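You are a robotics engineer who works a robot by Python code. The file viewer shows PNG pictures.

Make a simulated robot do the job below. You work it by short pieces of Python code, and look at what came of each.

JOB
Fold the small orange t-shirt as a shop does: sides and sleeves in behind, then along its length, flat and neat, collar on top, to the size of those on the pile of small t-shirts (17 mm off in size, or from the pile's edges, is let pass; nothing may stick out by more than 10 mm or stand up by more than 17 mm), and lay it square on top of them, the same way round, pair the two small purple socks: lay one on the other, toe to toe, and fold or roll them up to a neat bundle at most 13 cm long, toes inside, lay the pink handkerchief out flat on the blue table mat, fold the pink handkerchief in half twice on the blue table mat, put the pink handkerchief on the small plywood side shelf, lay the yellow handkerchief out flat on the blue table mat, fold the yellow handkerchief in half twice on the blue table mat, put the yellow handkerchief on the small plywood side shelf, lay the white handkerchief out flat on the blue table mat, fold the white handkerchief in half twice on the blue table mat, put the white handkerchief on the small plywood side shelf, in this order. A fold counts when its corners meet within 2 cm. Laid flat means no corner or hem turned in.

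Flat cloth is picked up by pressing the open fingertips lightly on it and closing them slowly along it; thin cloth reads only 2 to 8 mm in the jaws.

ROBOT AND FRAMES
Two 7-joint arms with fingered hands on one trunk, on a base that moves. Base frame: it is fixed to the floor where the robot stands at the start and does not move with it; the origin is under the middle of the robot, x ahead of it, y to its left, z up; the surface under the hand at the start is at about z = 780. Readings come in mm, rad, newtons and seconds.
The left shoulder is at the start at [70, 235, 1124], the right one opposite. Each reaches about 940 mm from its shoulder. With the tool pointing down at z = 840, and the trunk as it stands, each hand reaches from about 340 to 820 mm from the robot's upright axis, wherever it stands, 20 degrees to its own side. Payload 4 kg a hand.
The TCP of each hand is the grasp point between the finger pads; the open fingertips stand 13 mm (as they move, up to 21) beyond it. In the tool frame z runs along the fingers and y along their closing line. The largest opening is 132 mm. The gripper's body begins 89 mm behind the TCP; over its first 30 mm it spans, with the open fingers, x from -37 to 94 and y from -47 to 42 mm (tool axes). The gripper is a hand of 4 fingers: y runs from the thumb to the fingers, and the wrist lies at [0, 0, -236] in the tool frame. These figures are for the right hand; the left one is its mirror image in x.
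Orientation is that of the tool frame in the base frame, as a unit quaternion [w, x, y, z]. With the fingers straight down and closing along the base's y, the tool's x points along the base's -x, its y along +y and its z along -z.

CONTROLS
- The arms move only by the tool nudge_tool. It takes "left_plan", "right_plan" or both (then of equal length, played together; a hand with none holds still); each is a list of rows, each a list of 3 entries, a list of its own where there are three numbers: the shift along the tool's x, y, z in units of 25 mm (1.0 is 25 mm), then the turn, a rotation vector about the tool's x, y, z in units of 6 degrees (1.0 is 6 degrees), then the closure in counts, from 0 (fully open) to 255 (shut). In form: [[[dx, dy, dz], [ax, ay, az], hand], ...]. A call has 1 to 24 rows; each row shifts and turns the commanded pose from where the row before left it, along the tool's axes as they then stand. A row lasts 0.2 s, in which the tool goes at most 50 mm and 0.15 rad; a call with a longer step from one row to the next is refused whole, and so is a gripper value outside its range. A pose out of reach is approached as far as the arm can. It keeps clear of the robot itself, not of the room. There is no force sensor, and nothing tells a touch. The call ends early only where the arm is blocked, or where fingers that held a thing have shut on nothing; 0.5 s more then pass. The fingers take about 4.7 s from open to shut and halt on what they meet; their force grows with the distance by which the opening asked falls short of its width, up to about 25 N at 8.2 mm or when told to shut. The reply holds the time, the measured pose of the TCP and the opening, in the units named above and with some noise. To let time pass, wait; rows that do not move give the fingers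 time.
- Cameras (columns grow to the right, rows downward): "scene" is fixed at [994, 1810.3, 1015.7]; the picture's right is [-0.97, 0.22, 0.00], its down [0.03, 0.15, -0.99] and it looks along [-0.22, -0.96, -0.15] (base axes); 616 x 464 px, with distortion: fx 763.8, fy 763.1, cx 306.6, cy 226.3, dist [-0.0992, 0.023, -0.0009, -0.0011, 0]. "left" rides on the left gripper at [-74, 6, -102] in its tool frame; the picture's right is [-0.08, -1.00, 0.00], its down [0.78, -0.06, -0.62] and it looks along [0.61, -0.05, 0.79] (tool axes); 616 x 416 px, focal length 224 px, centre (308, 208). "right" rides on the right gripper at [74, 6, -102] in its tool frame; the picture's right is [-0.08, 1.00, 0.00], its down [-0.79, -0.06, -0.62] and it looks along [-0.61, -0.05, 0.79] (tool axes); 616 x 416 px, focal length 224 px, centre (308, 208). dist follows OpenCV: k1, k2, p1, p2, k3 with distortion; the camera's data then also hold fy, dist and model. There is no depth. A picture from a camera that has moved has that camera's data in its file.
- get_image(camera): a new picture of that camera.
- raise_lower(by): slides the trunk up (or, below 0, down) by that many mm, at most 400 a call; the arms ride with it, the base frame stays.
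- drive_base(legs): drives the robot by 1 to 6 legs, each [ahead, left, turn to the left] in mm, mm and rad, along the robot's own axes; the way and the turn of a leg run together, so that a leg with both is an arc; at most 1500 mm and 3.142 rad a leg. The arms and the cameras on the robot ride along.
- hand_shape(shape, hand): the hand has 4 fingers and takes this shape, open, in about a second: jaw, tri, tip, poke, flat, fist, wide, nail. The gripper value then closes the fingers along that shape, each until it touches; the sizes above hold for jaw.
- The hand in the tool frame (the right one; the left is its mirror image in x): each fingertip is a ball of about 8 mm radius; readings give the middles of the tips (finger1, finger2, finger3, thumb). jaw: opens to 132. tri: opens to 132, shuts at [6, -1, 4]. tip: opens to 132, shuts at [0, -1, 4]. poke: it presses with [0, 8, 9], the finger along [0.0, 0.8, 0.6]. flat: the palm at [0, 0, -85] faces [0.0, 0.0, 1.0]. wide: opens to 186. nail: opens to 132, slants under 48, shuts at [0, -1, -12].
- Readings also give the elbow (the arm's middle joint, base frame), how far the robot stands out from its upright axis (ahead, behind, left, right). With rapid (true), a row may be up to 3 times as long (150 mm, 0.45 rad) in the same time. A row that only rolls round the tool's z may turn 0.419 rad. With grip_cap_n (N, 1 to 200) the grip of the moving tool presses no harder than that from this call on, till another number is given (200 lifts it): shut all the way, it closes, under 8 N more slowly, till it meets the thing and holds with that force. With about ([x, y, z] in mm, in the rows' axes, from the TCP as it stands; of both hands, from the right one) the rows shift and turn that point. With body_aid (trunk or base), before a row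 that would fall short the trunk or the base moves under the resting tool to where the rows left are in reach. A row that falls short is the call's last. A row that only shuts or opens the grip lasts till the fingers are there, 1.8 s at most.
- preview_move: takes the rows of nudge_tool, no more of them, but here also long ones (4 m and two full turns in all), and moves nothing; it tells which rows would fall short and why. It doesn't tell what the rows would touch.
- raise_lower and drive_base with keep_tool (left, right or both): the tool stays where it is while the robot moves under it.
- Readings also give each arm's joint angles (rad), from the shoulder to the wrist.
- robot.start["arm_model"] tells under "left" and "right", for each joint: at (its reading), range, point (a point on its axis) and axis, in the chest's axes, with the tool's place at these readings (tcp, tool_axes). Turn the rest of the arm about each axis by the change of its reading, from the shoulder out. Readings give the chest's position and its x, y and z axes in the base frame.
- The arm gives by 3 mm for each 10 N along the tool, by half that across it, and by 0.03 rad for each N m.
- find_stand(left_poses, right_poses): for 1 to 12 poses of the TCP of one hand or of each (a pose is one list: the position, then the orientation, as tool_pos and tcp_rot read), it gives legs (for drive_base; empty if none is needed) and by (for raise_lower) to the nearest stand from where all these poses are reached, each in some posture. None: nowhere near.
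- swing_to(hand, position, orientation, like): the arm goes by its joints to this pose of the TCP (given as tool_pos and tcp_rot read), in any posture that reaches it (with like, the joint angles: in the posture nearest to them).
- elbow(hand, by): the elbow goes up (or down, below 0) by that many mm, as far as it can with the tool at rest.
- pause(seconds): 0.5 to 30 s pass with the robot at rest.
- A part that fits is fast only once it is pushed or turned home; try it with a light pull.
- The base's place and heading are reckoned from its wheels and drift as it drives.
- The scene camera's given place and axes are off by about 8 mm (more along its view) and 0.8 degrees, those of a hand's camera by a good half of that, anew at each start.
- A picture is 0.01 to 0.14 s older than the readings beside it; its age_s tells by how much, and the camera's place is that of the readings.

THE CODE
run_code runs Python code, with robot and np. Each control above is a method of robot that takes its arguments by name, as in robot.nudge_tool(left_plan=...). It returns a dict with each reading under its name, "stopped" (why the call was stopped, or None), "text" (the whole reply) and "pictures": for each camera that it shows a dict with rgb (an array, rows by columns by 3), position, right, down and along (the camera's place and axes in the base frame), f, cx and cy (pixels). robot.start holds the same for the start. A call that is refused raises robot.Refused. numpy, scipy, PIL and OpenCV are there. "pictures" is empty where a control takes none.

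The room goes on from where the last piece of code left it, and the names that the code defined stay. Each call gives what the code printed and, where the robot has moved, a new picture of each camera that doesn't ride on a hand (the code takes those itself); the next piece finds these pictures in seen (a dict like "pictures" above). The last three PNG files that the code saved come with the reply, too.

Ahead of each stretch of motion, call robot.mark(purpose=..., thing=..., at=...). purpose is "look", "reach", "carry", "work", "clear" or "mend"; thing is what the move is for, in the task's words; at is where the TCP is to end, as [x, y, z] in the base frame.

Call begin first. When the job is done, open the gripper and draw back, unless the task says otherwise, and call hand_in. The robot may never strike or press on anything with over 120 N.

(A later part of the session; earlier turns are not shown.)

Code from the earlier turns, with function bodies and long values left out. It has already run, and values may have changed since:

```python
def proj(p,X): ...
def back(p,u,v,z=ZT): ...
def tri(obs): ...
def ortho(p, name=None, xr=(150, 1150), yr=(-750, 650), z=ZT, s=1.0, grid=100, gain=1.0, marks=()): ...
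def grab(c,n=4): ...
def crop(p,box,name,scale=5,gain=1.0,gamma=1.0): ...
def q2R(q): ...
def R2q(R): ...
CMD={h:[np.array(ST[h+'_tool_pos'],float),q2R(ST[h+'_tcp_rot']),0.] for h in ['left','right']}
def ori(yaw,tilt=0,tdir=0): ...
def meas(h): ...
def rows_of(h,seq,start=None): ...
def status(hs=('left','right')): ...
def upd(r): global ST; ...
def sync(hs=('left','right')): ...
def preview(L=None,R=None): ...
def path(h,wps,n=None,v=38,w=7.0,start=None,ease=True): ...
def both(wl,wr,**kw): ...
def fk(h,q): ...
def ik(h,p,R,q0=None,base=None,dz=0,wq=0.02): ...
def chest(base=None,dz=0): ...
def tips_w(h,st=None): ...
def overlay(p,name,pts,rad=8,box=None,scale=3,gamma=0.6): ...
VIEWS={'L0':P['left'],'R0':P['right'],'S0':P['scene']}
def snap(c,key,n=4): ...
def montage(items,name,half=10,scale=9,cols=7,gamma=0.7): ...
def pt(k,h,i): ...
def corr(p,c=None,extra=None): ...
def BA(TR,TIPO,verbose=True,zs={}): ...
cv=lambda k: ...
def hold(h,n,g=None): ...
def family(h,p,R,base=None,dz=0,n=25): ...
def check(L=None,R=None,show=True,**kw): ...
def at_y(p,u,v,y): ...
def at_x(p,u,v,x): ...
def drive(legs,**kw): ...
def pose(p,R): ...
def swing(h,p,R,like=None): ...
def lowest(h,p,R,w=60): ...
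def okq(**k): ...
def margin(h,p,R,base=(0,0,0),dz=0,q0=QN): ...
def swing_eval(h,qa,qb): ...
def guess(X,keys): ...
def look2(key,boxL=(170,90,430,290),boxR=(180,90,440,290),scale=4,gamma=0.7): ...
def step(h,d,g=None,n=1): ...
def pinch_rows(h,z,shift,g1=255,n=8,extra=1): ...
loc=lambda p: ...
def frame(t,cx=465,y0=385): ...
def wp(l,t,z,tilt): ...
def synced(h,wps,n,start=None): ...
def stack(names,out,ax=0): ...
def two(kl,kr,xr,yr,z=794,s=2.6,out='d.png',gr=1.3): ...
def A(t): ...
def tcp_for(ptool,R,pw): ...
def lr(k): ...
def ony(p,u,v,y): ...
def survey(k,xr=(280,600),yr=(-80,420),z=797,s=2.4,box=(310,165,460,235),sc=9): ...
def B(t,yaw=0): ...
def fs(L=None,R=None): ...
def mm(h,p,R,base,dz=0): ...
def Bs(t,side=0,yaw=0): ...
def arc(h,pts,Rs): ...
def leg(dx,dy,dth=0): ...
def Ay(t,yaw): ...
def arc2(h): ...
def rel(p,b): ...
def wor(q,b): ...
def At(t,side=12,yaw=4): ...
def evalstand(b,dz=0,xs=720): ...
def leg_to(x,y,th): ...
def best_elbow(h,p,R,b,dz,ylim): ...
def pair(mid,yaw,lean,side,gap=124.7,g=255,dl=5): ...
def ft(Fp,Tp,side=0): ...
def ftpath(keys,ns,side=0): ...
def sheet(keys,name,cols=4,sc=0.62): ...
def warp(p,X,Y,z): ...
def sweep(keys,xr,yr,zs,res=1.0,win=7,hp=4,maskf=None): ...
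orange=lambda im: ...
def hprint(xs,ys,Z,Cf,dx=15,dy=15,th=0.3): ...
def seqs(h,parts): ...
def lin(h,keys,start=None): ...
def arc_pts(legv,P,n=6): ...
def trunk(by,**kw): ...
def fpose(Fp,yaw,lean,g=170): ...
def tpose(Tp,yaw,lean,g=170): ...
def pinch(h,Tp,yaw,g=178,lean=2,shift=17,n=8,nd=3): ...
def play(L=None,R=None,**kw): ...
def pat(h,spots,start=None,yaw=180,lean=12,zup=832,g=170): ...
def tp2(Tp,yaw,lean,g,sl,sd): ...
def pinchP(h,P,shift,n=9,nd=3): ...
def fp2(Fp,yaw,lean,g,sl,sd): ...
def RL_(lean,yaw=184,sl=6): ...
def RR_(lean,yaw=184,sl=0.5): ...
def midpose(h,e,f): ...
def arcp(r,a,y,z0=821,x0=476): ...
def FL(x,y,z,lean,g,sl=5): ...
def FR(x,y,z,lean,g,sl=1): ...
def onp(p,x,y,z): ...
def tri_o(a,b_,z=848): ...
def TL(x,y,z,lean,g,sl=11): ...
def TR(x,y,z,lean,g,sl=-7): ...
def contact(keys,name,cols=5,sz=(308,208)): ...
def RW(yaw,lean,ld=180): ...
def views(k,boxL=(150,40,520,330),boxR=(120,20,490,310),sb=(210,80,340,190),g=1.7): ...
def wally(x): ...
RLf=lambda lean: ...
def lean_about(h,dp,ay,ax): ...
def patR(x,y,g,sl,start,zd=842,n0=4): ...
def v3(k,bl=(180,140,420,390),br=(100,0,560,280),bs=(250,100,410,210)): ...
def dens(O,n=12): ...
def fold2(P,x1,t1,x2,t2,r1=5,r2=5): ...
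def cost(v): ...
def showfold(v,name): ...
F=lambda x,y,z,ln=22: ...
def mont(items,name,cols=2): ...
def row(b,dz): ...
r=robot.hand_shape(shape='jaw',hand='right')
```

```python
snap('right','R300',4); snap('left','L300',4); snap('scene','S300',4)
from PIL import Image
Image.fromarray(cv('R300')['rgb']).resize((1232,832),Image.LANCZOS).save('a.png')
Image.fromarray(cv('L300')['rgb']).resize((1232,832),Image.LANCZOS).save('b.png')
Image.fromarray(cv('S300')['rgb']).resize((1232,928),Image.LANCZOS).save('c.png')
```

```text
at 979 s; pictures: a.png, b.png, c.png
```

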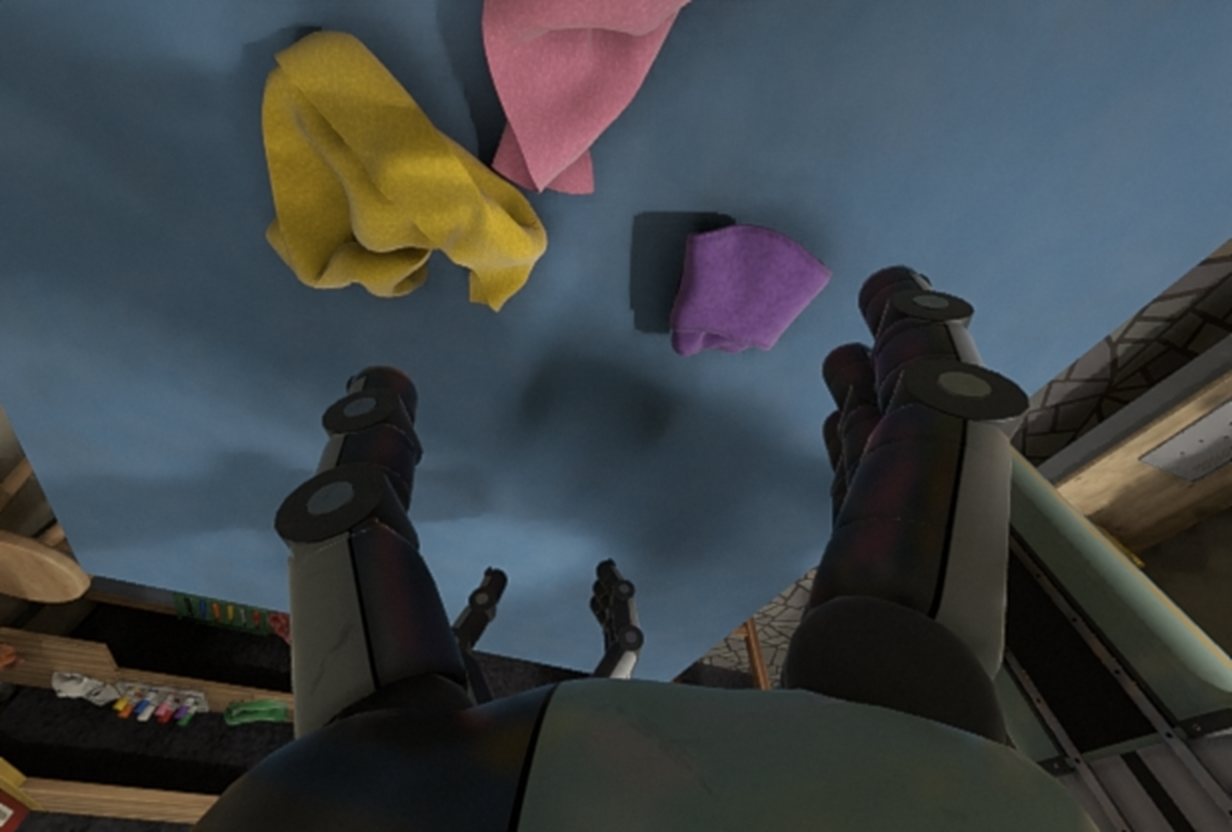

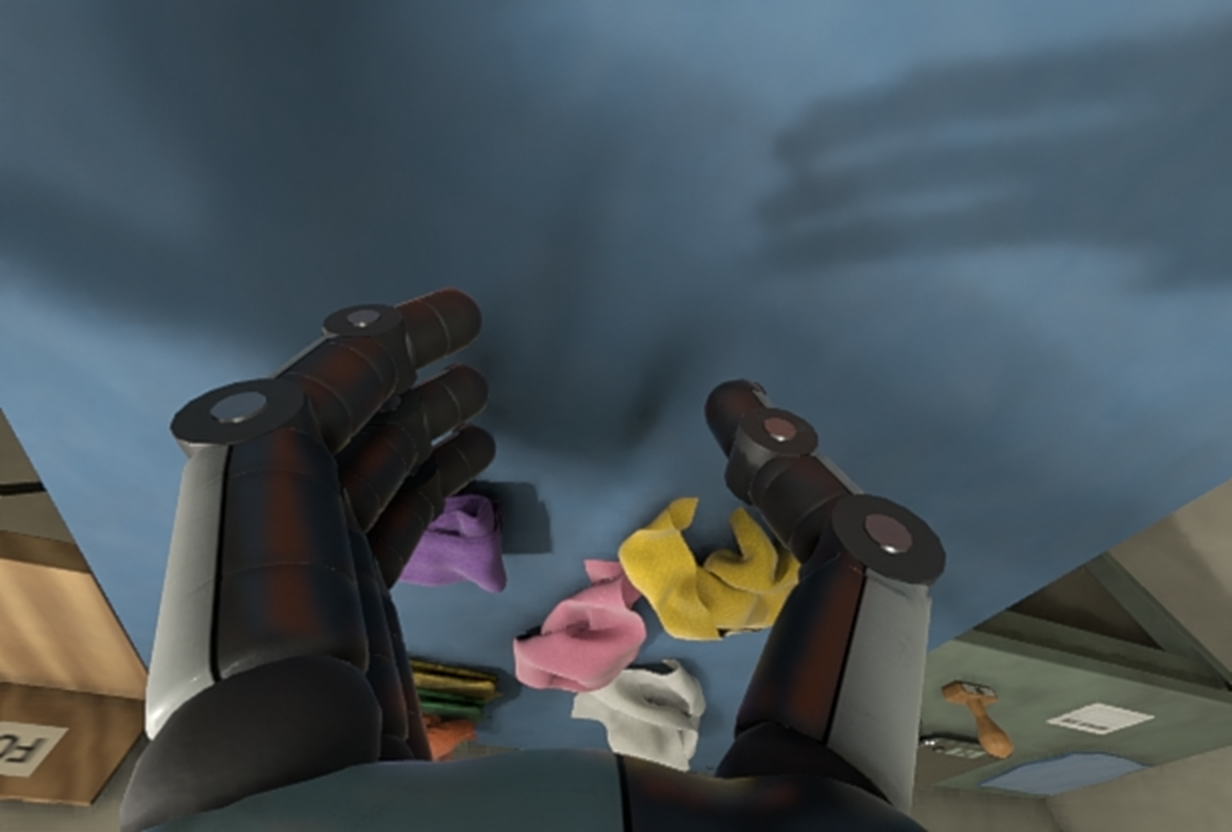

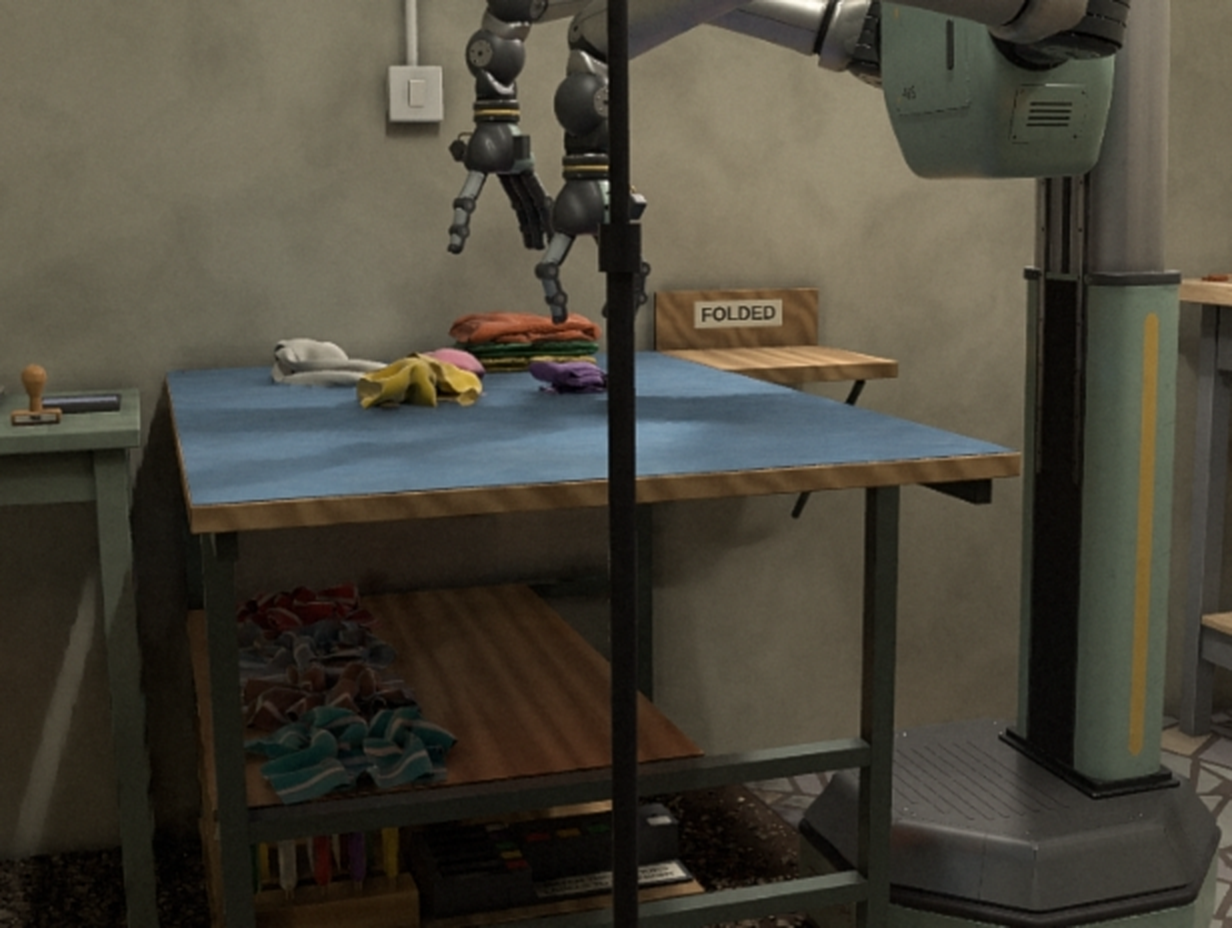

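```python
crop(cv('R300'),(220,0,360,110),'a.png',scale=8,gain=1.3)
crop(cv('L300'),(245,265,345,355),'b.png',scale=10,gain=1.1)
ortho(cv('R300'),'c.png',xr=(560,900),yr=(-380,0),z=790,s=3,grid=50,gain=1.3)
print([k for k in VIEWS][-30:])
```

```text
['S232', 'L233', 'R233', 'S233', 'L234', 'R234', 'S234', 'L235', 'R235', 'S235', 'L236', 'R236', 'S236', 'L237', 'R237', 'S237', 'L238', 'R238', 'S238', 'L239', 'R239', 'S239', 'L240', 'R240', 'S240', 'L241', 'R241', 'R300', 'L300', 'S300']
at 979 s; pictures: a.png, b.png, c.png
```

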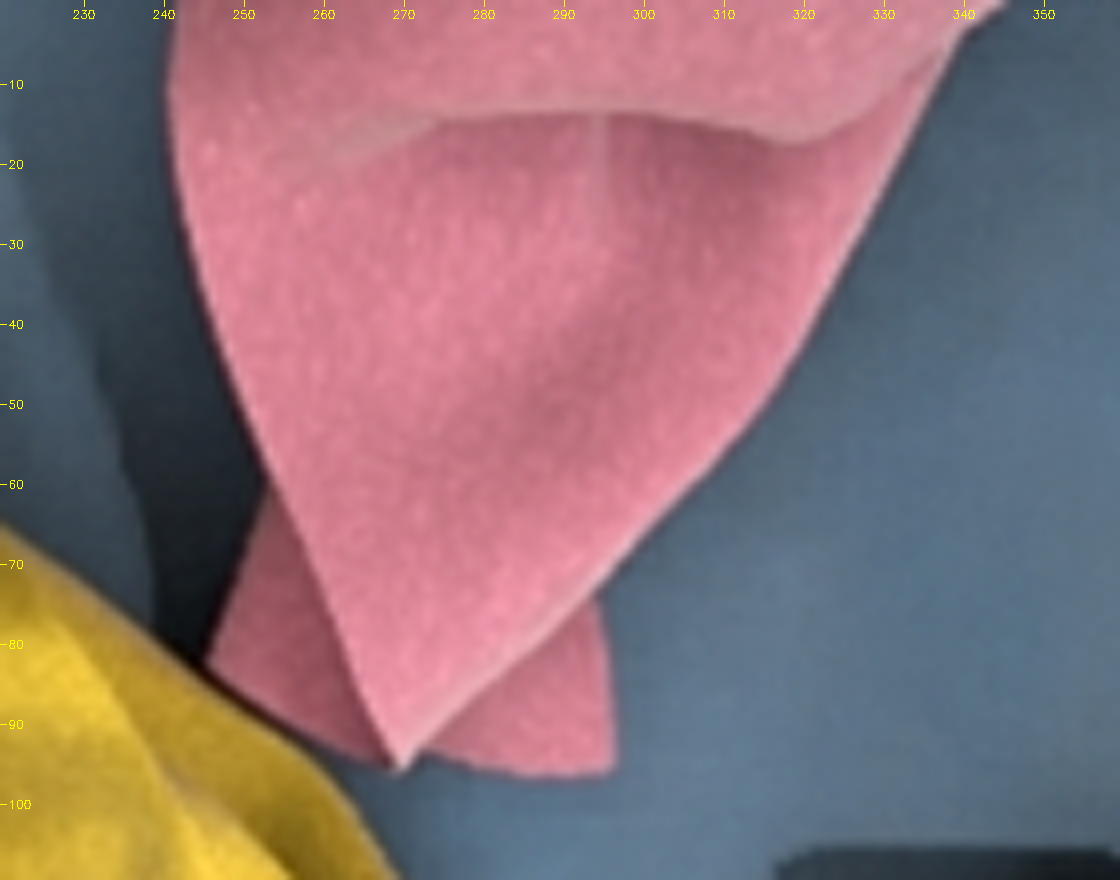

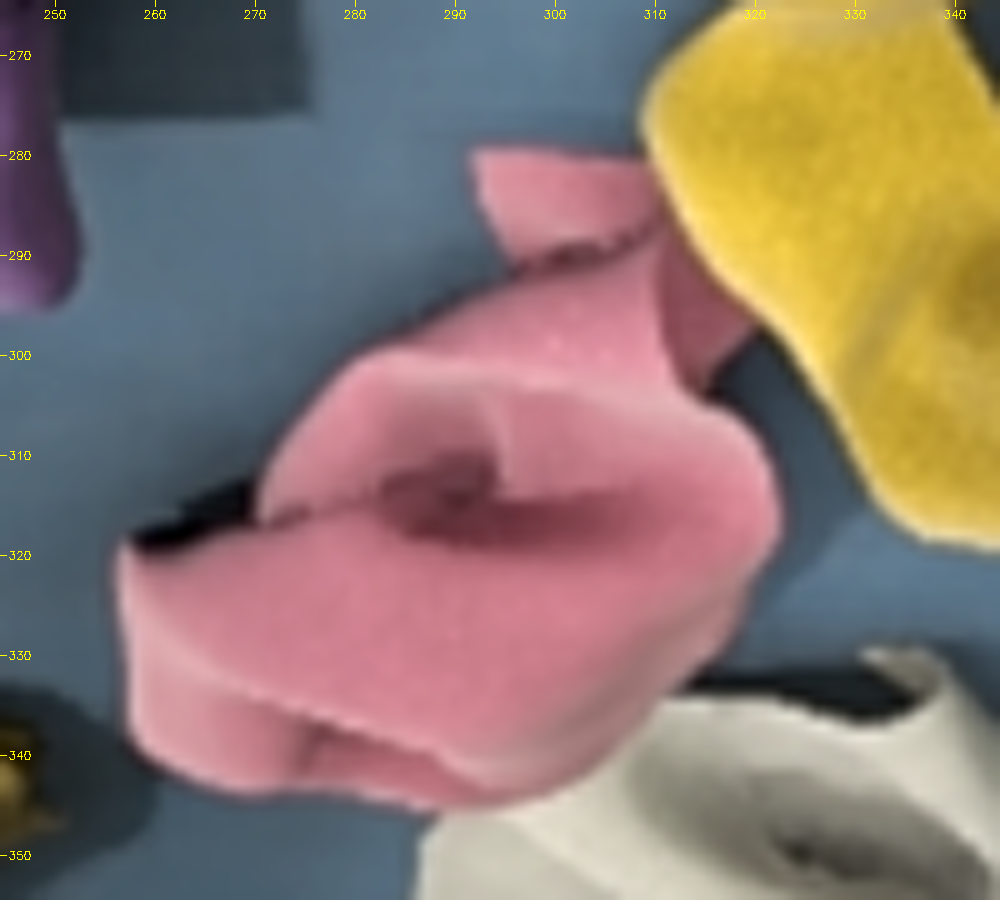

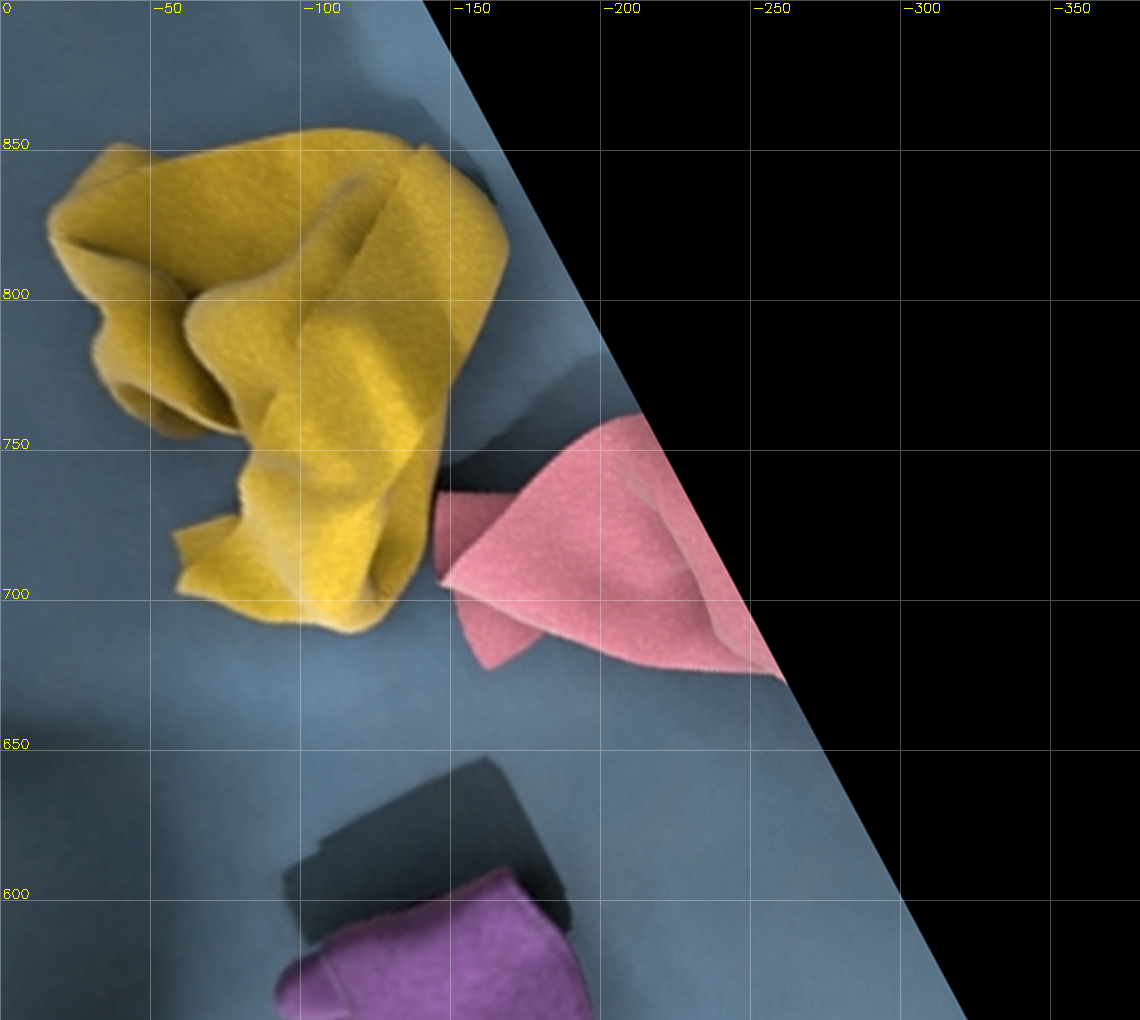

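```python
P=np.array([720,-210,800.])
c=[]
for k,p in VIEWS.items():
    if k[0] not in 'LR' or 'position' not in p: continue
    try: q=cv(k); uv=proj(q,P)
    except Exception as e: continue
    d=np.linalg.norm(np.array(q['position'])-P)
    if np.all(np.isfinite(uv)) and 30<uv[0]<586 and 20<uv[1]<340:
        u,v=int(uv[0]),int(uv[1]); col=q['rgb'][v-2:v+3,u-2:u+3].reshape(-1,3).mean(0)
        if col[0]>col[1]*1.3 and col[2]>col[1]*1.02 and col[0]>col[2]*1.15: c.append((round(d),k,np.round(q['position']),np.round(uv)))
c.sort(key=lambda x:x[0])
for x in c[:30]: print(x)
```

```text
(224, 'L206', array([706., -96., 993.]), array([405., 142.]))
(239, 'L239', array([586., -61., 931.]), array([449., 312.]))
(264, 'R187', array([ 581., -368.,  959.]), array([191., 247.]))
(266, 'R211', array([544., -88., 958.]), array([455., 241.]))
(274, 'L207', array([564., -84., 986.]), array([429., 252.]))
(281, 'L203', array([536., -95., 978.]), array([530., 263.]))
(292, 'R241', array([ 692., -223., 1091.]), array([278.,  30.]))
(292, 'R300', array([ 692., -223., 1091.]), array([278.,  30.]))
(302, 'L236', array([475., -76., 916.]), array([473., 195.]))
(306, 'R196', array([ 578., -178., 1069.]), array([419., 112.]))
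(306, 'R197', array([ 578., -178., 1069.]), array([419., 112.]))
(316, 'L222', array([495., -84., 982.]), array([576., 164.]))
(317, 'L202', array([ 459., -103.,  944.]), array([563., 124.]))
(317, 'L238', array([470., -80., 946.]), array([543., 194.]))
(330, 'R216', array([ 455., -106.,  966.]), array([549., 223.]))
(331, 'L208', array([ 428., -101.,  911.]), array([561., 164.]))
(332, 'R215', array([ 438., -112.,  945.]), array([570., 229.]))
(341, 'R213', array([ 426., -101.,  935.]), array([561., 201.]))
(345, 'R212', array([ 427., -112.,  953.]), array([481., 179.]))
(358, 'R186', array([ 552., -377., 1069.]), array([149., 159.]))
(362, 'L209', array([ 483.,  -57., 1027.]), array([465., 216.]))
(363, 'L237', array([ 489.,  -41., 1023.]), array([476., 214.]))
(371, 'L200', array([ 477.,  -46., 1027.]), array([504., 185.]))
(371, 'L234', array([ 484.,  -36., 1028.]), array([461., 223.]))
(378, 'R8', array([ 484., -332., 1068.]), array([263., 122.]))
(384, 'R220', array([ 381., -120.,  958.]), array([559., 212.]))
(385, 'R232', array([ 612., -440., 1090.]), array([198., 189.]))
(385, 'R233', array([ 612., -440., 1090.]), array([198., 189.]))
(385, 'R235', array([ 612., -440., 1090.]), array([198., 189.]))
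(385, 'R236', array([ 612., -440., 1090.]), array([198., 189.]))
at 979 s; pictures: none, as the robot has not moved
```

```python
mont([('L206',(335,75,495,225),4,1.1),('L239',(385,255,525,385),4.5,1.1),('R187',(120,180,260,310),4.5,1.3),('R211',(395,185,525,305),5,1.3)],'a.png')
mont([('L207',(370,195,490,315),5,1.1),('R196',(360,50,480,170),5,1.3),('R233',(140,125,260,245),5,1.3),('L236',(420,140,540,260),5,1.1)],'b.png')
```

```text
at 979 s; pictures: a.png, _t.png, b.png
```

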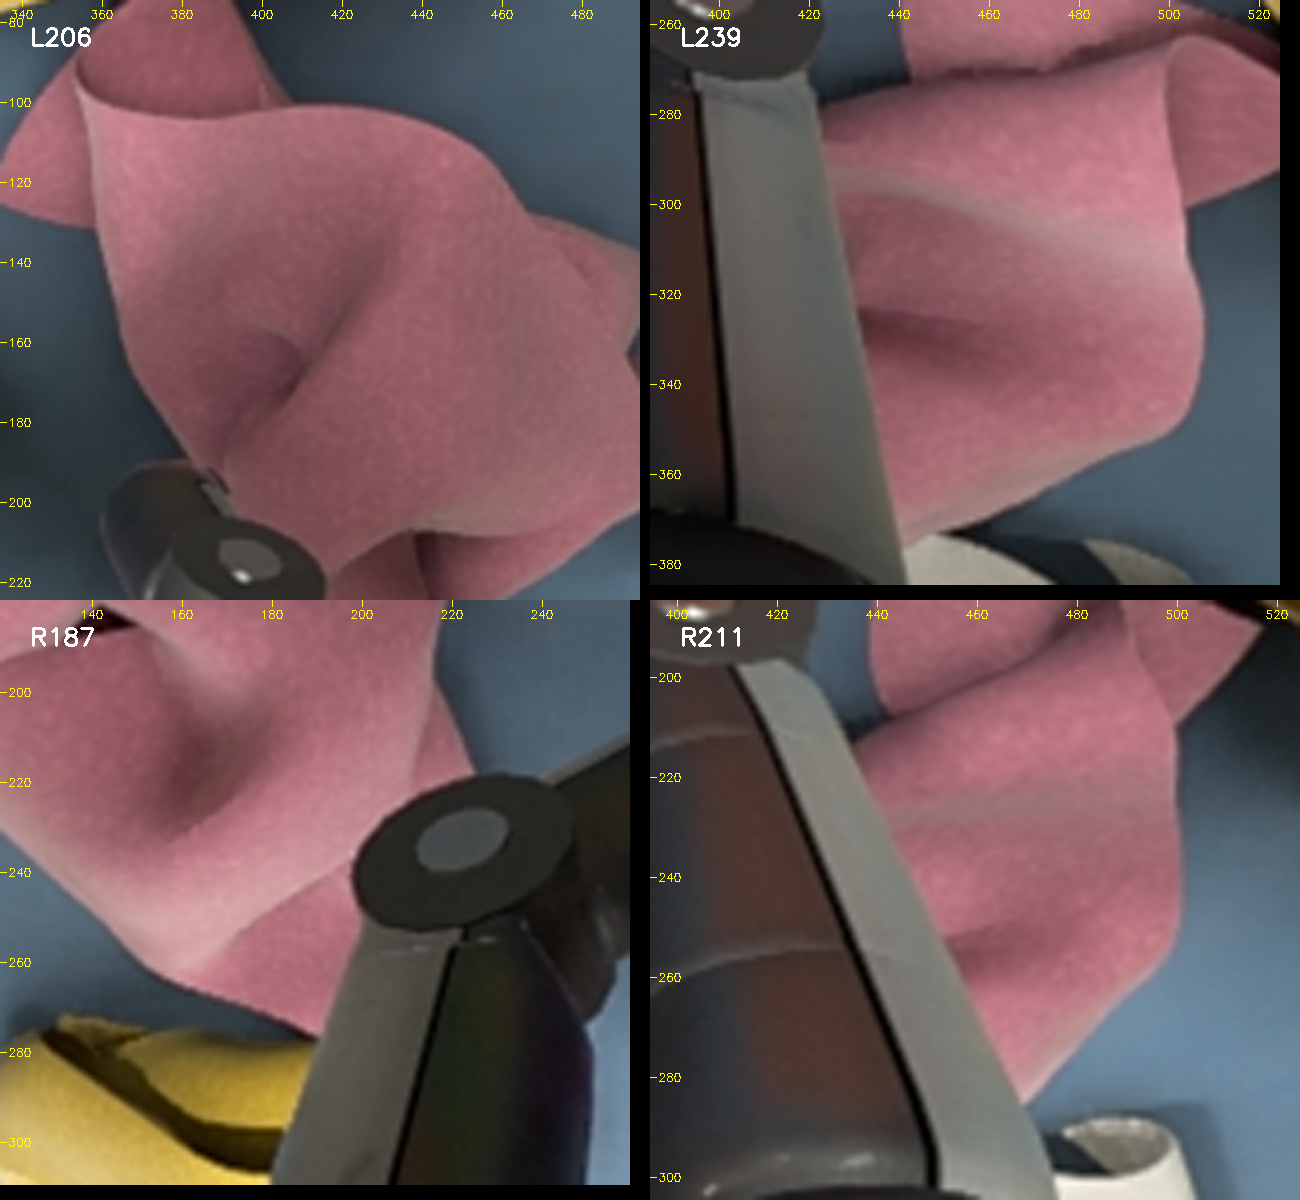

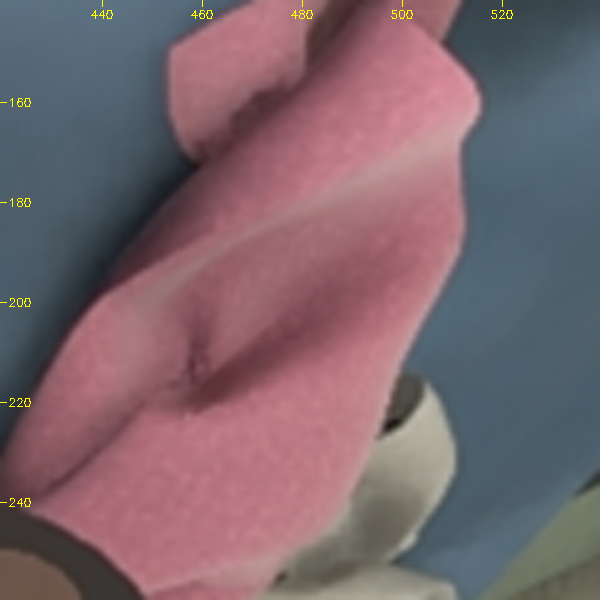

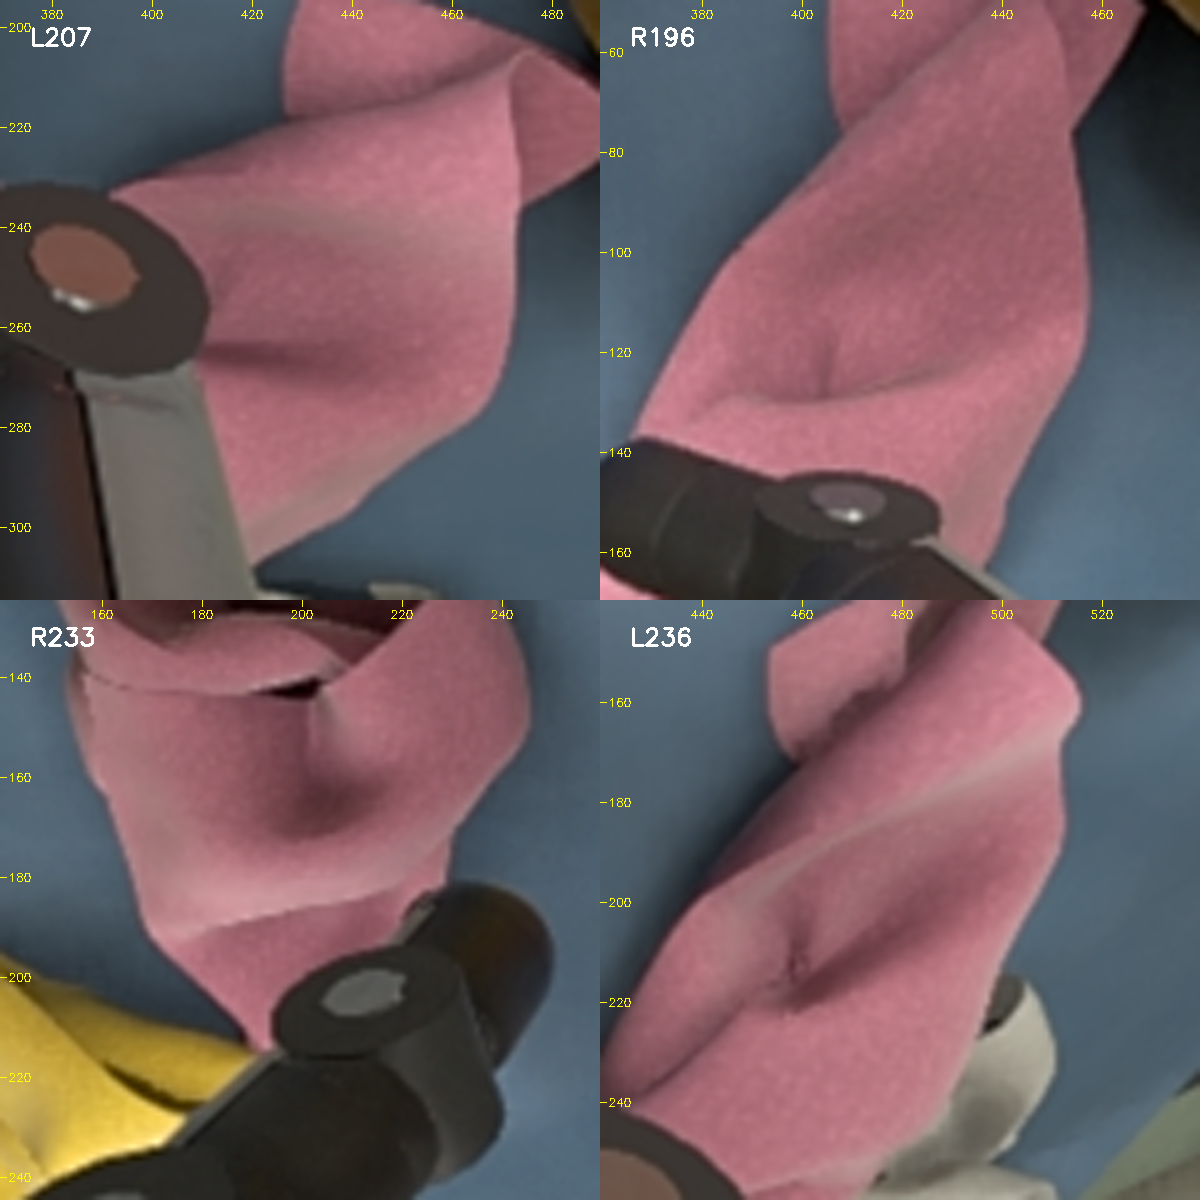

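```python
def gd(d): return (1-(d-18)/132)*255
def dg(g): return 18+132*(1-g/255)
pre=fpose((664,-159,803),172,-3,gd(29))
print(pre[0], pre[2])
hi=(pre[0]+[0,0,45],pre[1],pre[2])
seq=path('right',[hi],n=20)+lin('right',[pre+(5,)],start=hi)
robot.mark(purpose='reach',thing='pink handkerchief',at=[float(x) for x in pre[0]])
play(R=seq)
print(tips_w('right'))
snap('right','R301'); snap('left','L301'); lr('301')
```

```text
[ 677.9 -161.   807.3] 233.75
right pos [ 679.2 -158.3  807. ] err [ 1.3  2.7 -0.3] rot err deg [0.1 0.1 0.1] w 10.1 g 233.75 
   q [1.534, 0.225, -2.059, 0.763, -1.213, 0.356, -0.798] elbow [416.8, -244.1, 1216.2] 
   tips [[22.8, 14.4, 4.5], [-0.1, 12.8, 5.1], [-23.3, 12.5, 5.0], [-0.7, -14.0, 2.9]]
t 986.1 base [-7.7, 25.6, 0.033] chest [12.0, 27.0, 1244.4] stopped None
[[ 661.6 -178.9  803.2]
 [ 666.3 -156.4  802.6]
 [ 669.8 -133.5  802.7]
 [ 693.  -159.5  803.4]]
at 986 s; pictures: scene, lr.png
```

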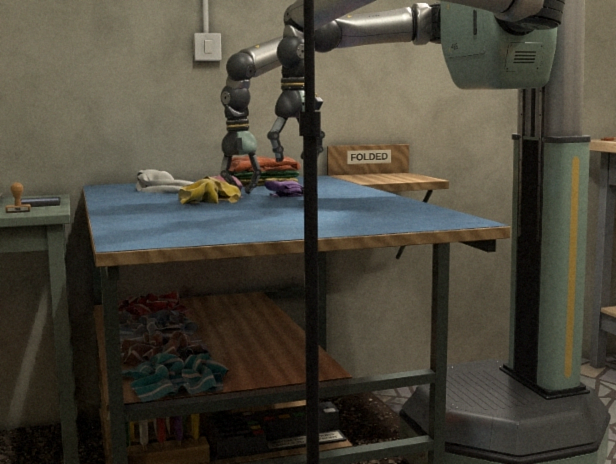

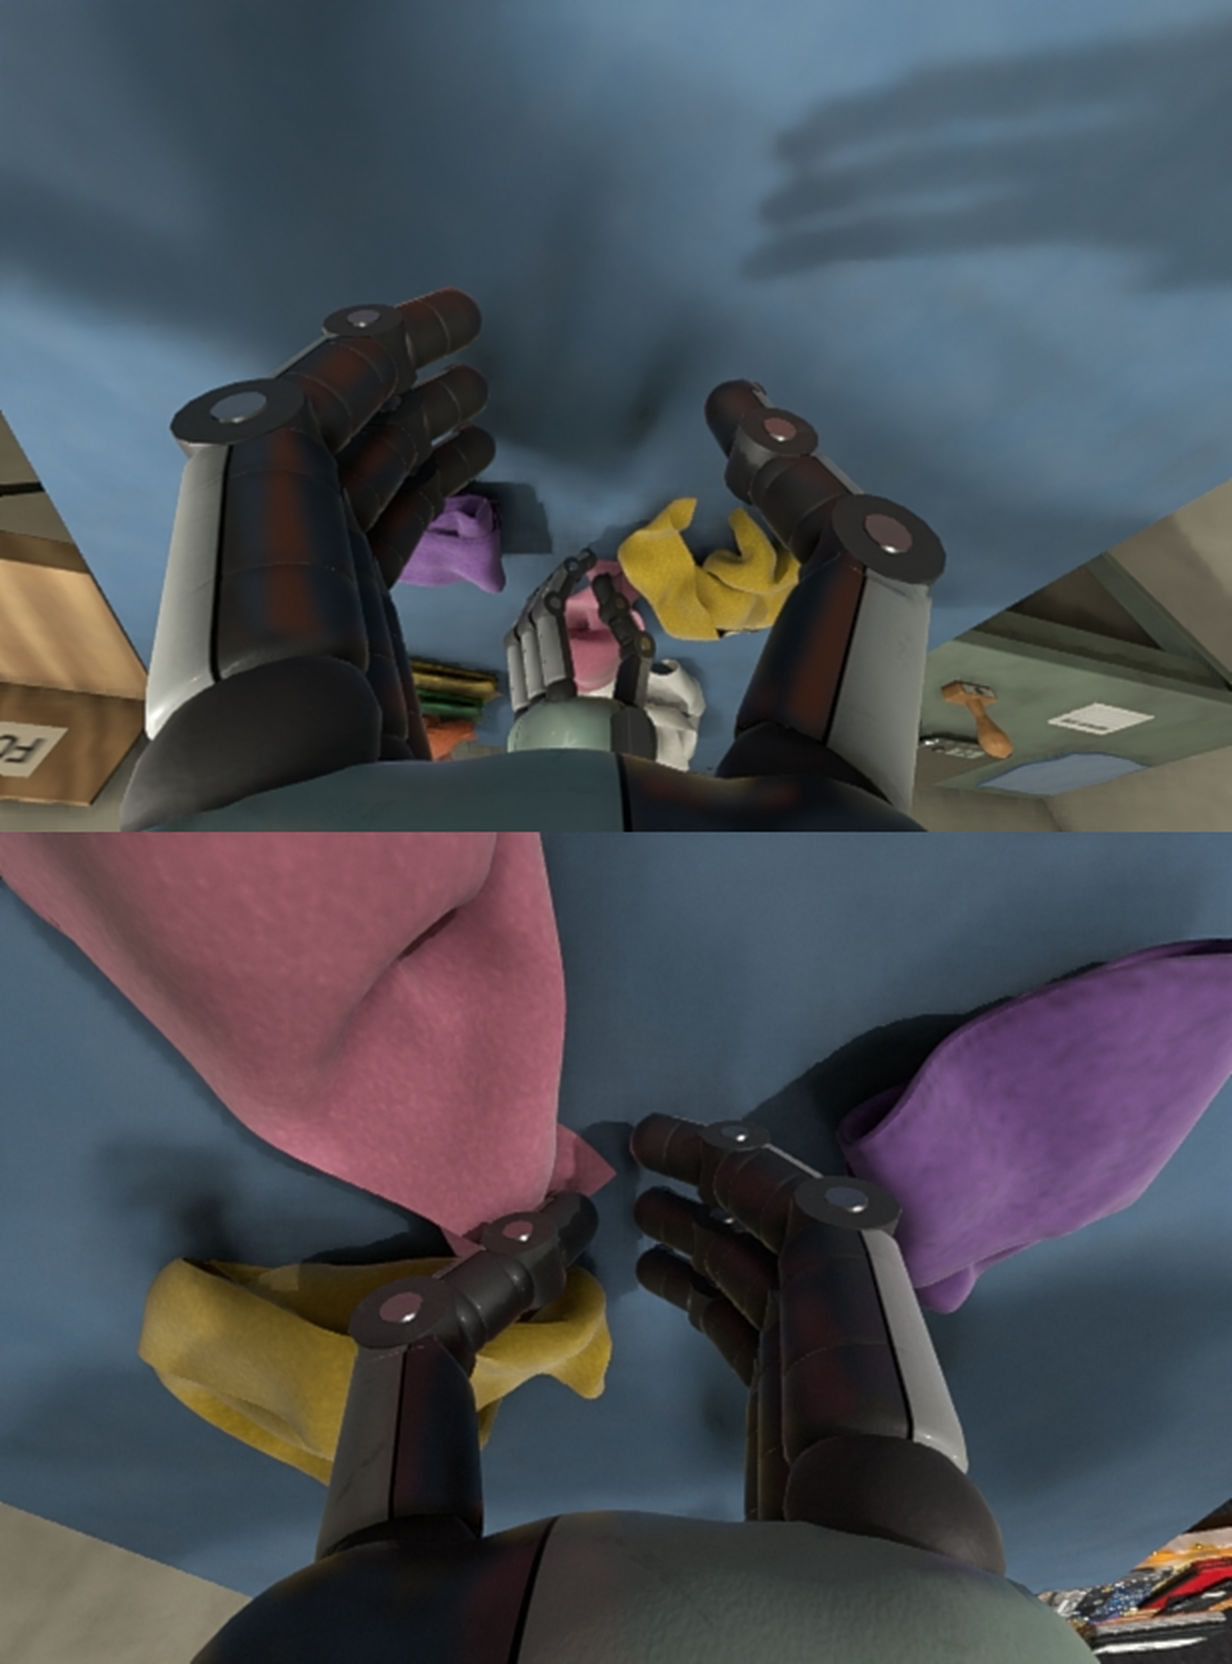

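```python
p=cv('R301')
crop(p,(220,120,380,250),'a.png',scale=7,gain=1.5)
for z in (785,787,790): print(back(p,307.5,170.5,z))
print(tri([(p,307.5,170.5),(cv('R300'),296.5,95.5)]))
print(tri([(p,307.5,170.5),(cv('L300'),291.5,279.3)]))
print(proj(p,tips_w('right')))
```

```text
[ 676.5 -162.3  785. ]
[ 676.4 -163.4  787. ]
[ 676.2 -165.   790. ]
(array([ 676.3, -161.1,  782.9]), [array([0.4, 0. ]), array([-0.2, -0.2])])
(array([ 676.6, -161.4,  783.5]), [array([-0.,  0.]), array([-0., -0.])])
[[330.4 154.3]
 [327.7 189.6]
 [327.5 219. ]
 [283.2 194.9]]
at 986 s; pictures: a.png
```

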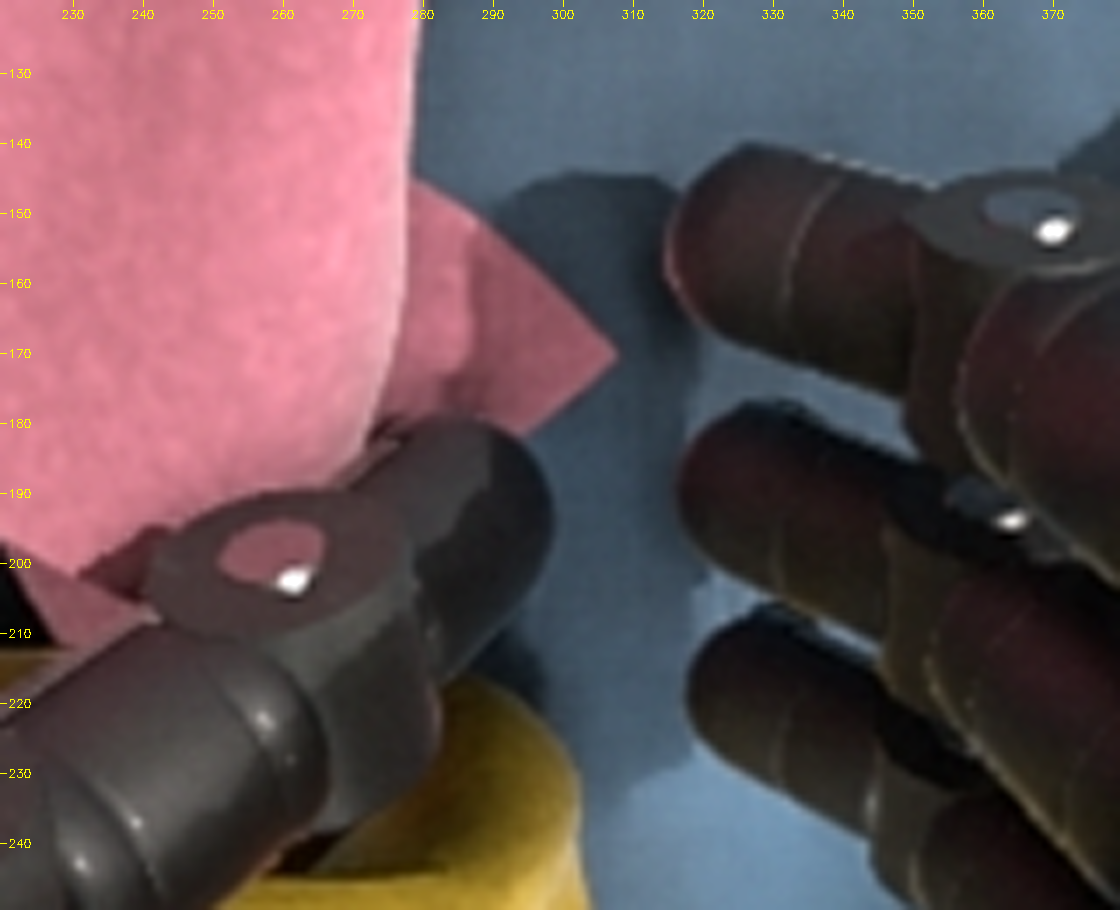

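```python
k1=fpose((661,-162,795.5),174,-4,gd(29))
k2=fpose((664,-162,795),174,-2.5,gd(46))
robot.mark(purpose='reach',thing='pink handkerchief',at=[float(x) for x in k2[0]])
play(R=lin('right',[k1+(3,),k2+(6,)]),grip_cap_n=12)
print(tips_w('right'))
snap('right','R302'); snap('left','L302')
crop(cv('R302'),(200,110,380,250),'a.png',scale=6,gain=1.5)
crop(cv('L302'),(260,255,340,320),'b.png',scale=11,gain=1.2)
```

```text
right pos [ 687.2 -160.6  798.5] err [ 0.8  3.8 -0.5] rot err deg [-0.3  0.5  0.2] w 28.3 g 200.9090909090909 
   q [1.525, 0.168, -2.157, 0.675, -1.169, 0.442, -0.831] elbow [418.0, -226.2, 1210.1] 
   tips [[22.7, 21.7, 5.4], [-0.1, 22.0, 5.4], [-23.0, 21.5, 6.5], [-0.2, -22.3, 3.7]]
t 988.2 base [-7.8, 25.6, 0.033] chest [11.8, 27.1, 1244.4] stopped None
[[ 663.1 -181.   794.4]
 [ 665.1 -158.3  794.3]
 [ 667.8 -135.5  793. ]
 [ 709.2 -162.7  793.6]]
at 988 s; pictures: scene, a.png, b.png
```

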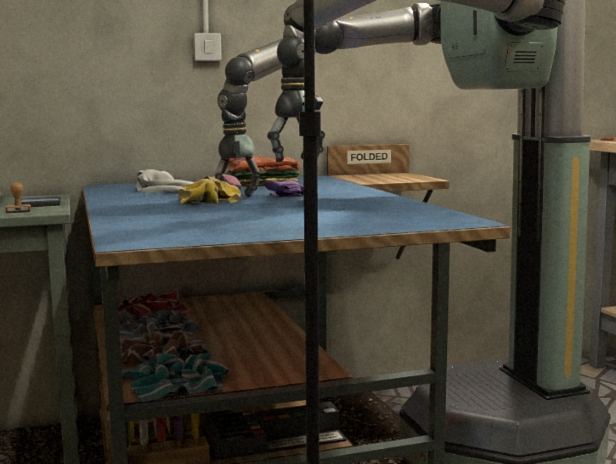

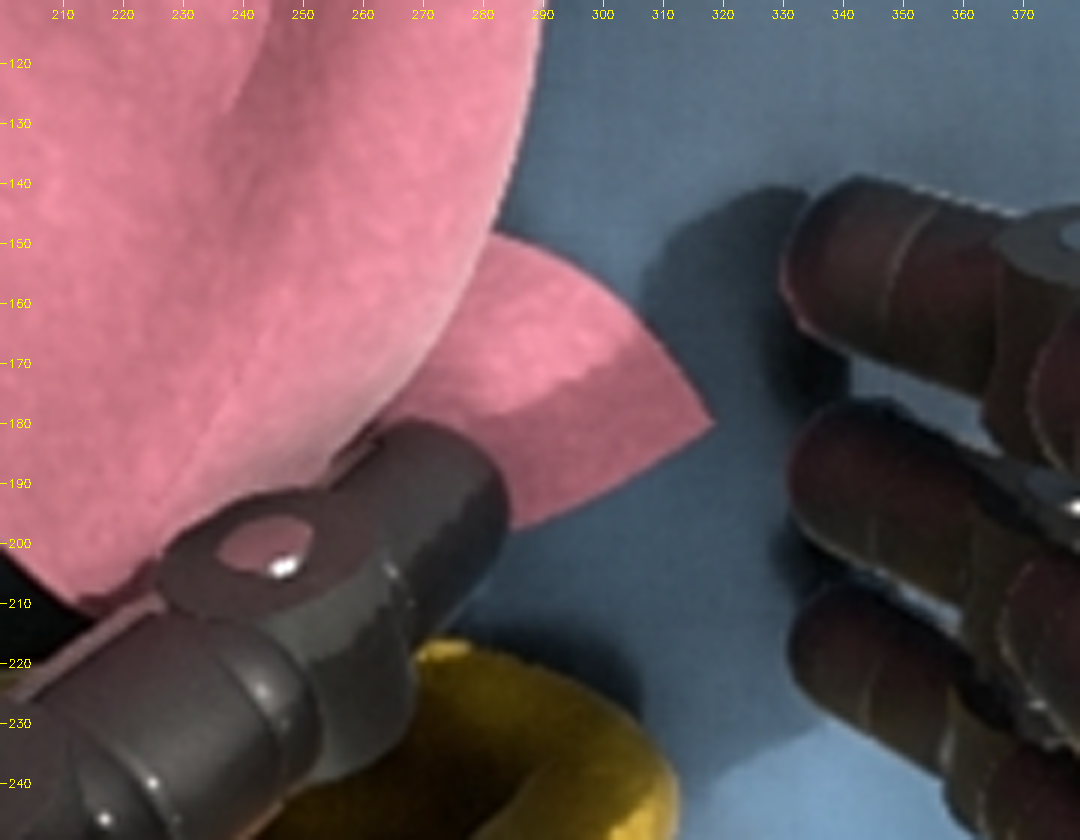

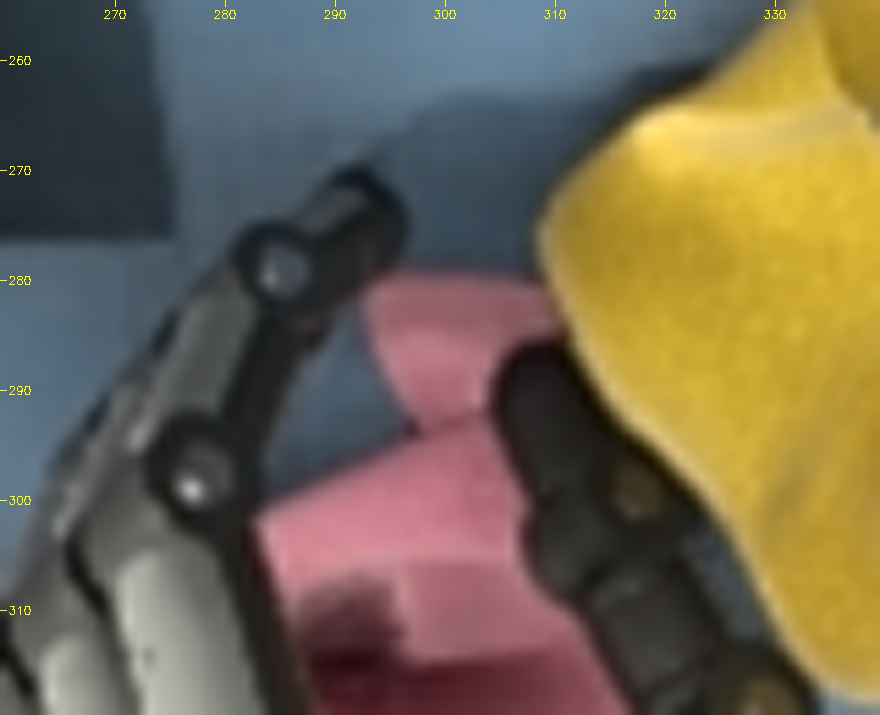

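```python
T=np.array([714.5,-169.5,792.0])
k0=tpose(T+[0,0,2.5],174,1,gd(52))
k1=tpose(T,174,0,gd(52))
k2=tpose(T,174,0,255)
robot.mark(purpose='reach',thing='pink handkerchief',at=[float(x) for x in k2[0]])
play(R=lin('right',[k0+(3,),k1+(2,),k2+(12,),k2+(3,)]))
print(tips_w('right'))
snap('right','R303'); snap('left','L303')
crop(cv('R303'),(200,110,380,250),'a.png',scale=6,gain=1.5)
crop(cv('L303'),(260,255,340,320),'b.png',scale=11,gain=1.2)
```

```text
right pos [ 706.4 -165.1  796.3] err [1.5 3.4 0.5] rot err deg [-0.   0.9  0.2] w 0.3 g 255.0 
   q [1.497, 0.115, -2.201, 0.545, -1.14, 0.492, -0.873] elbow [417.0, -209.0, 1200.1] 
   tips [[23.4, 3.1, 3.3], [0.0, 9.5, 5.4], [-22.9, 3.0, 3.3], [0.3, -2.3, 0.6]]
t 992.6 base [-7.7, 25.6, 0.033] chest [11.5, 27.3, 1244.5] stopped None
[[ 700.9 -188.1  793.1]
 [ 696.9 -164.1  791. ]
 [ 705.7 -142.   793. ]
 [ 708.6 -165.6  795.7]]
at 993 s; pictures: scene, a.png, b.png
```

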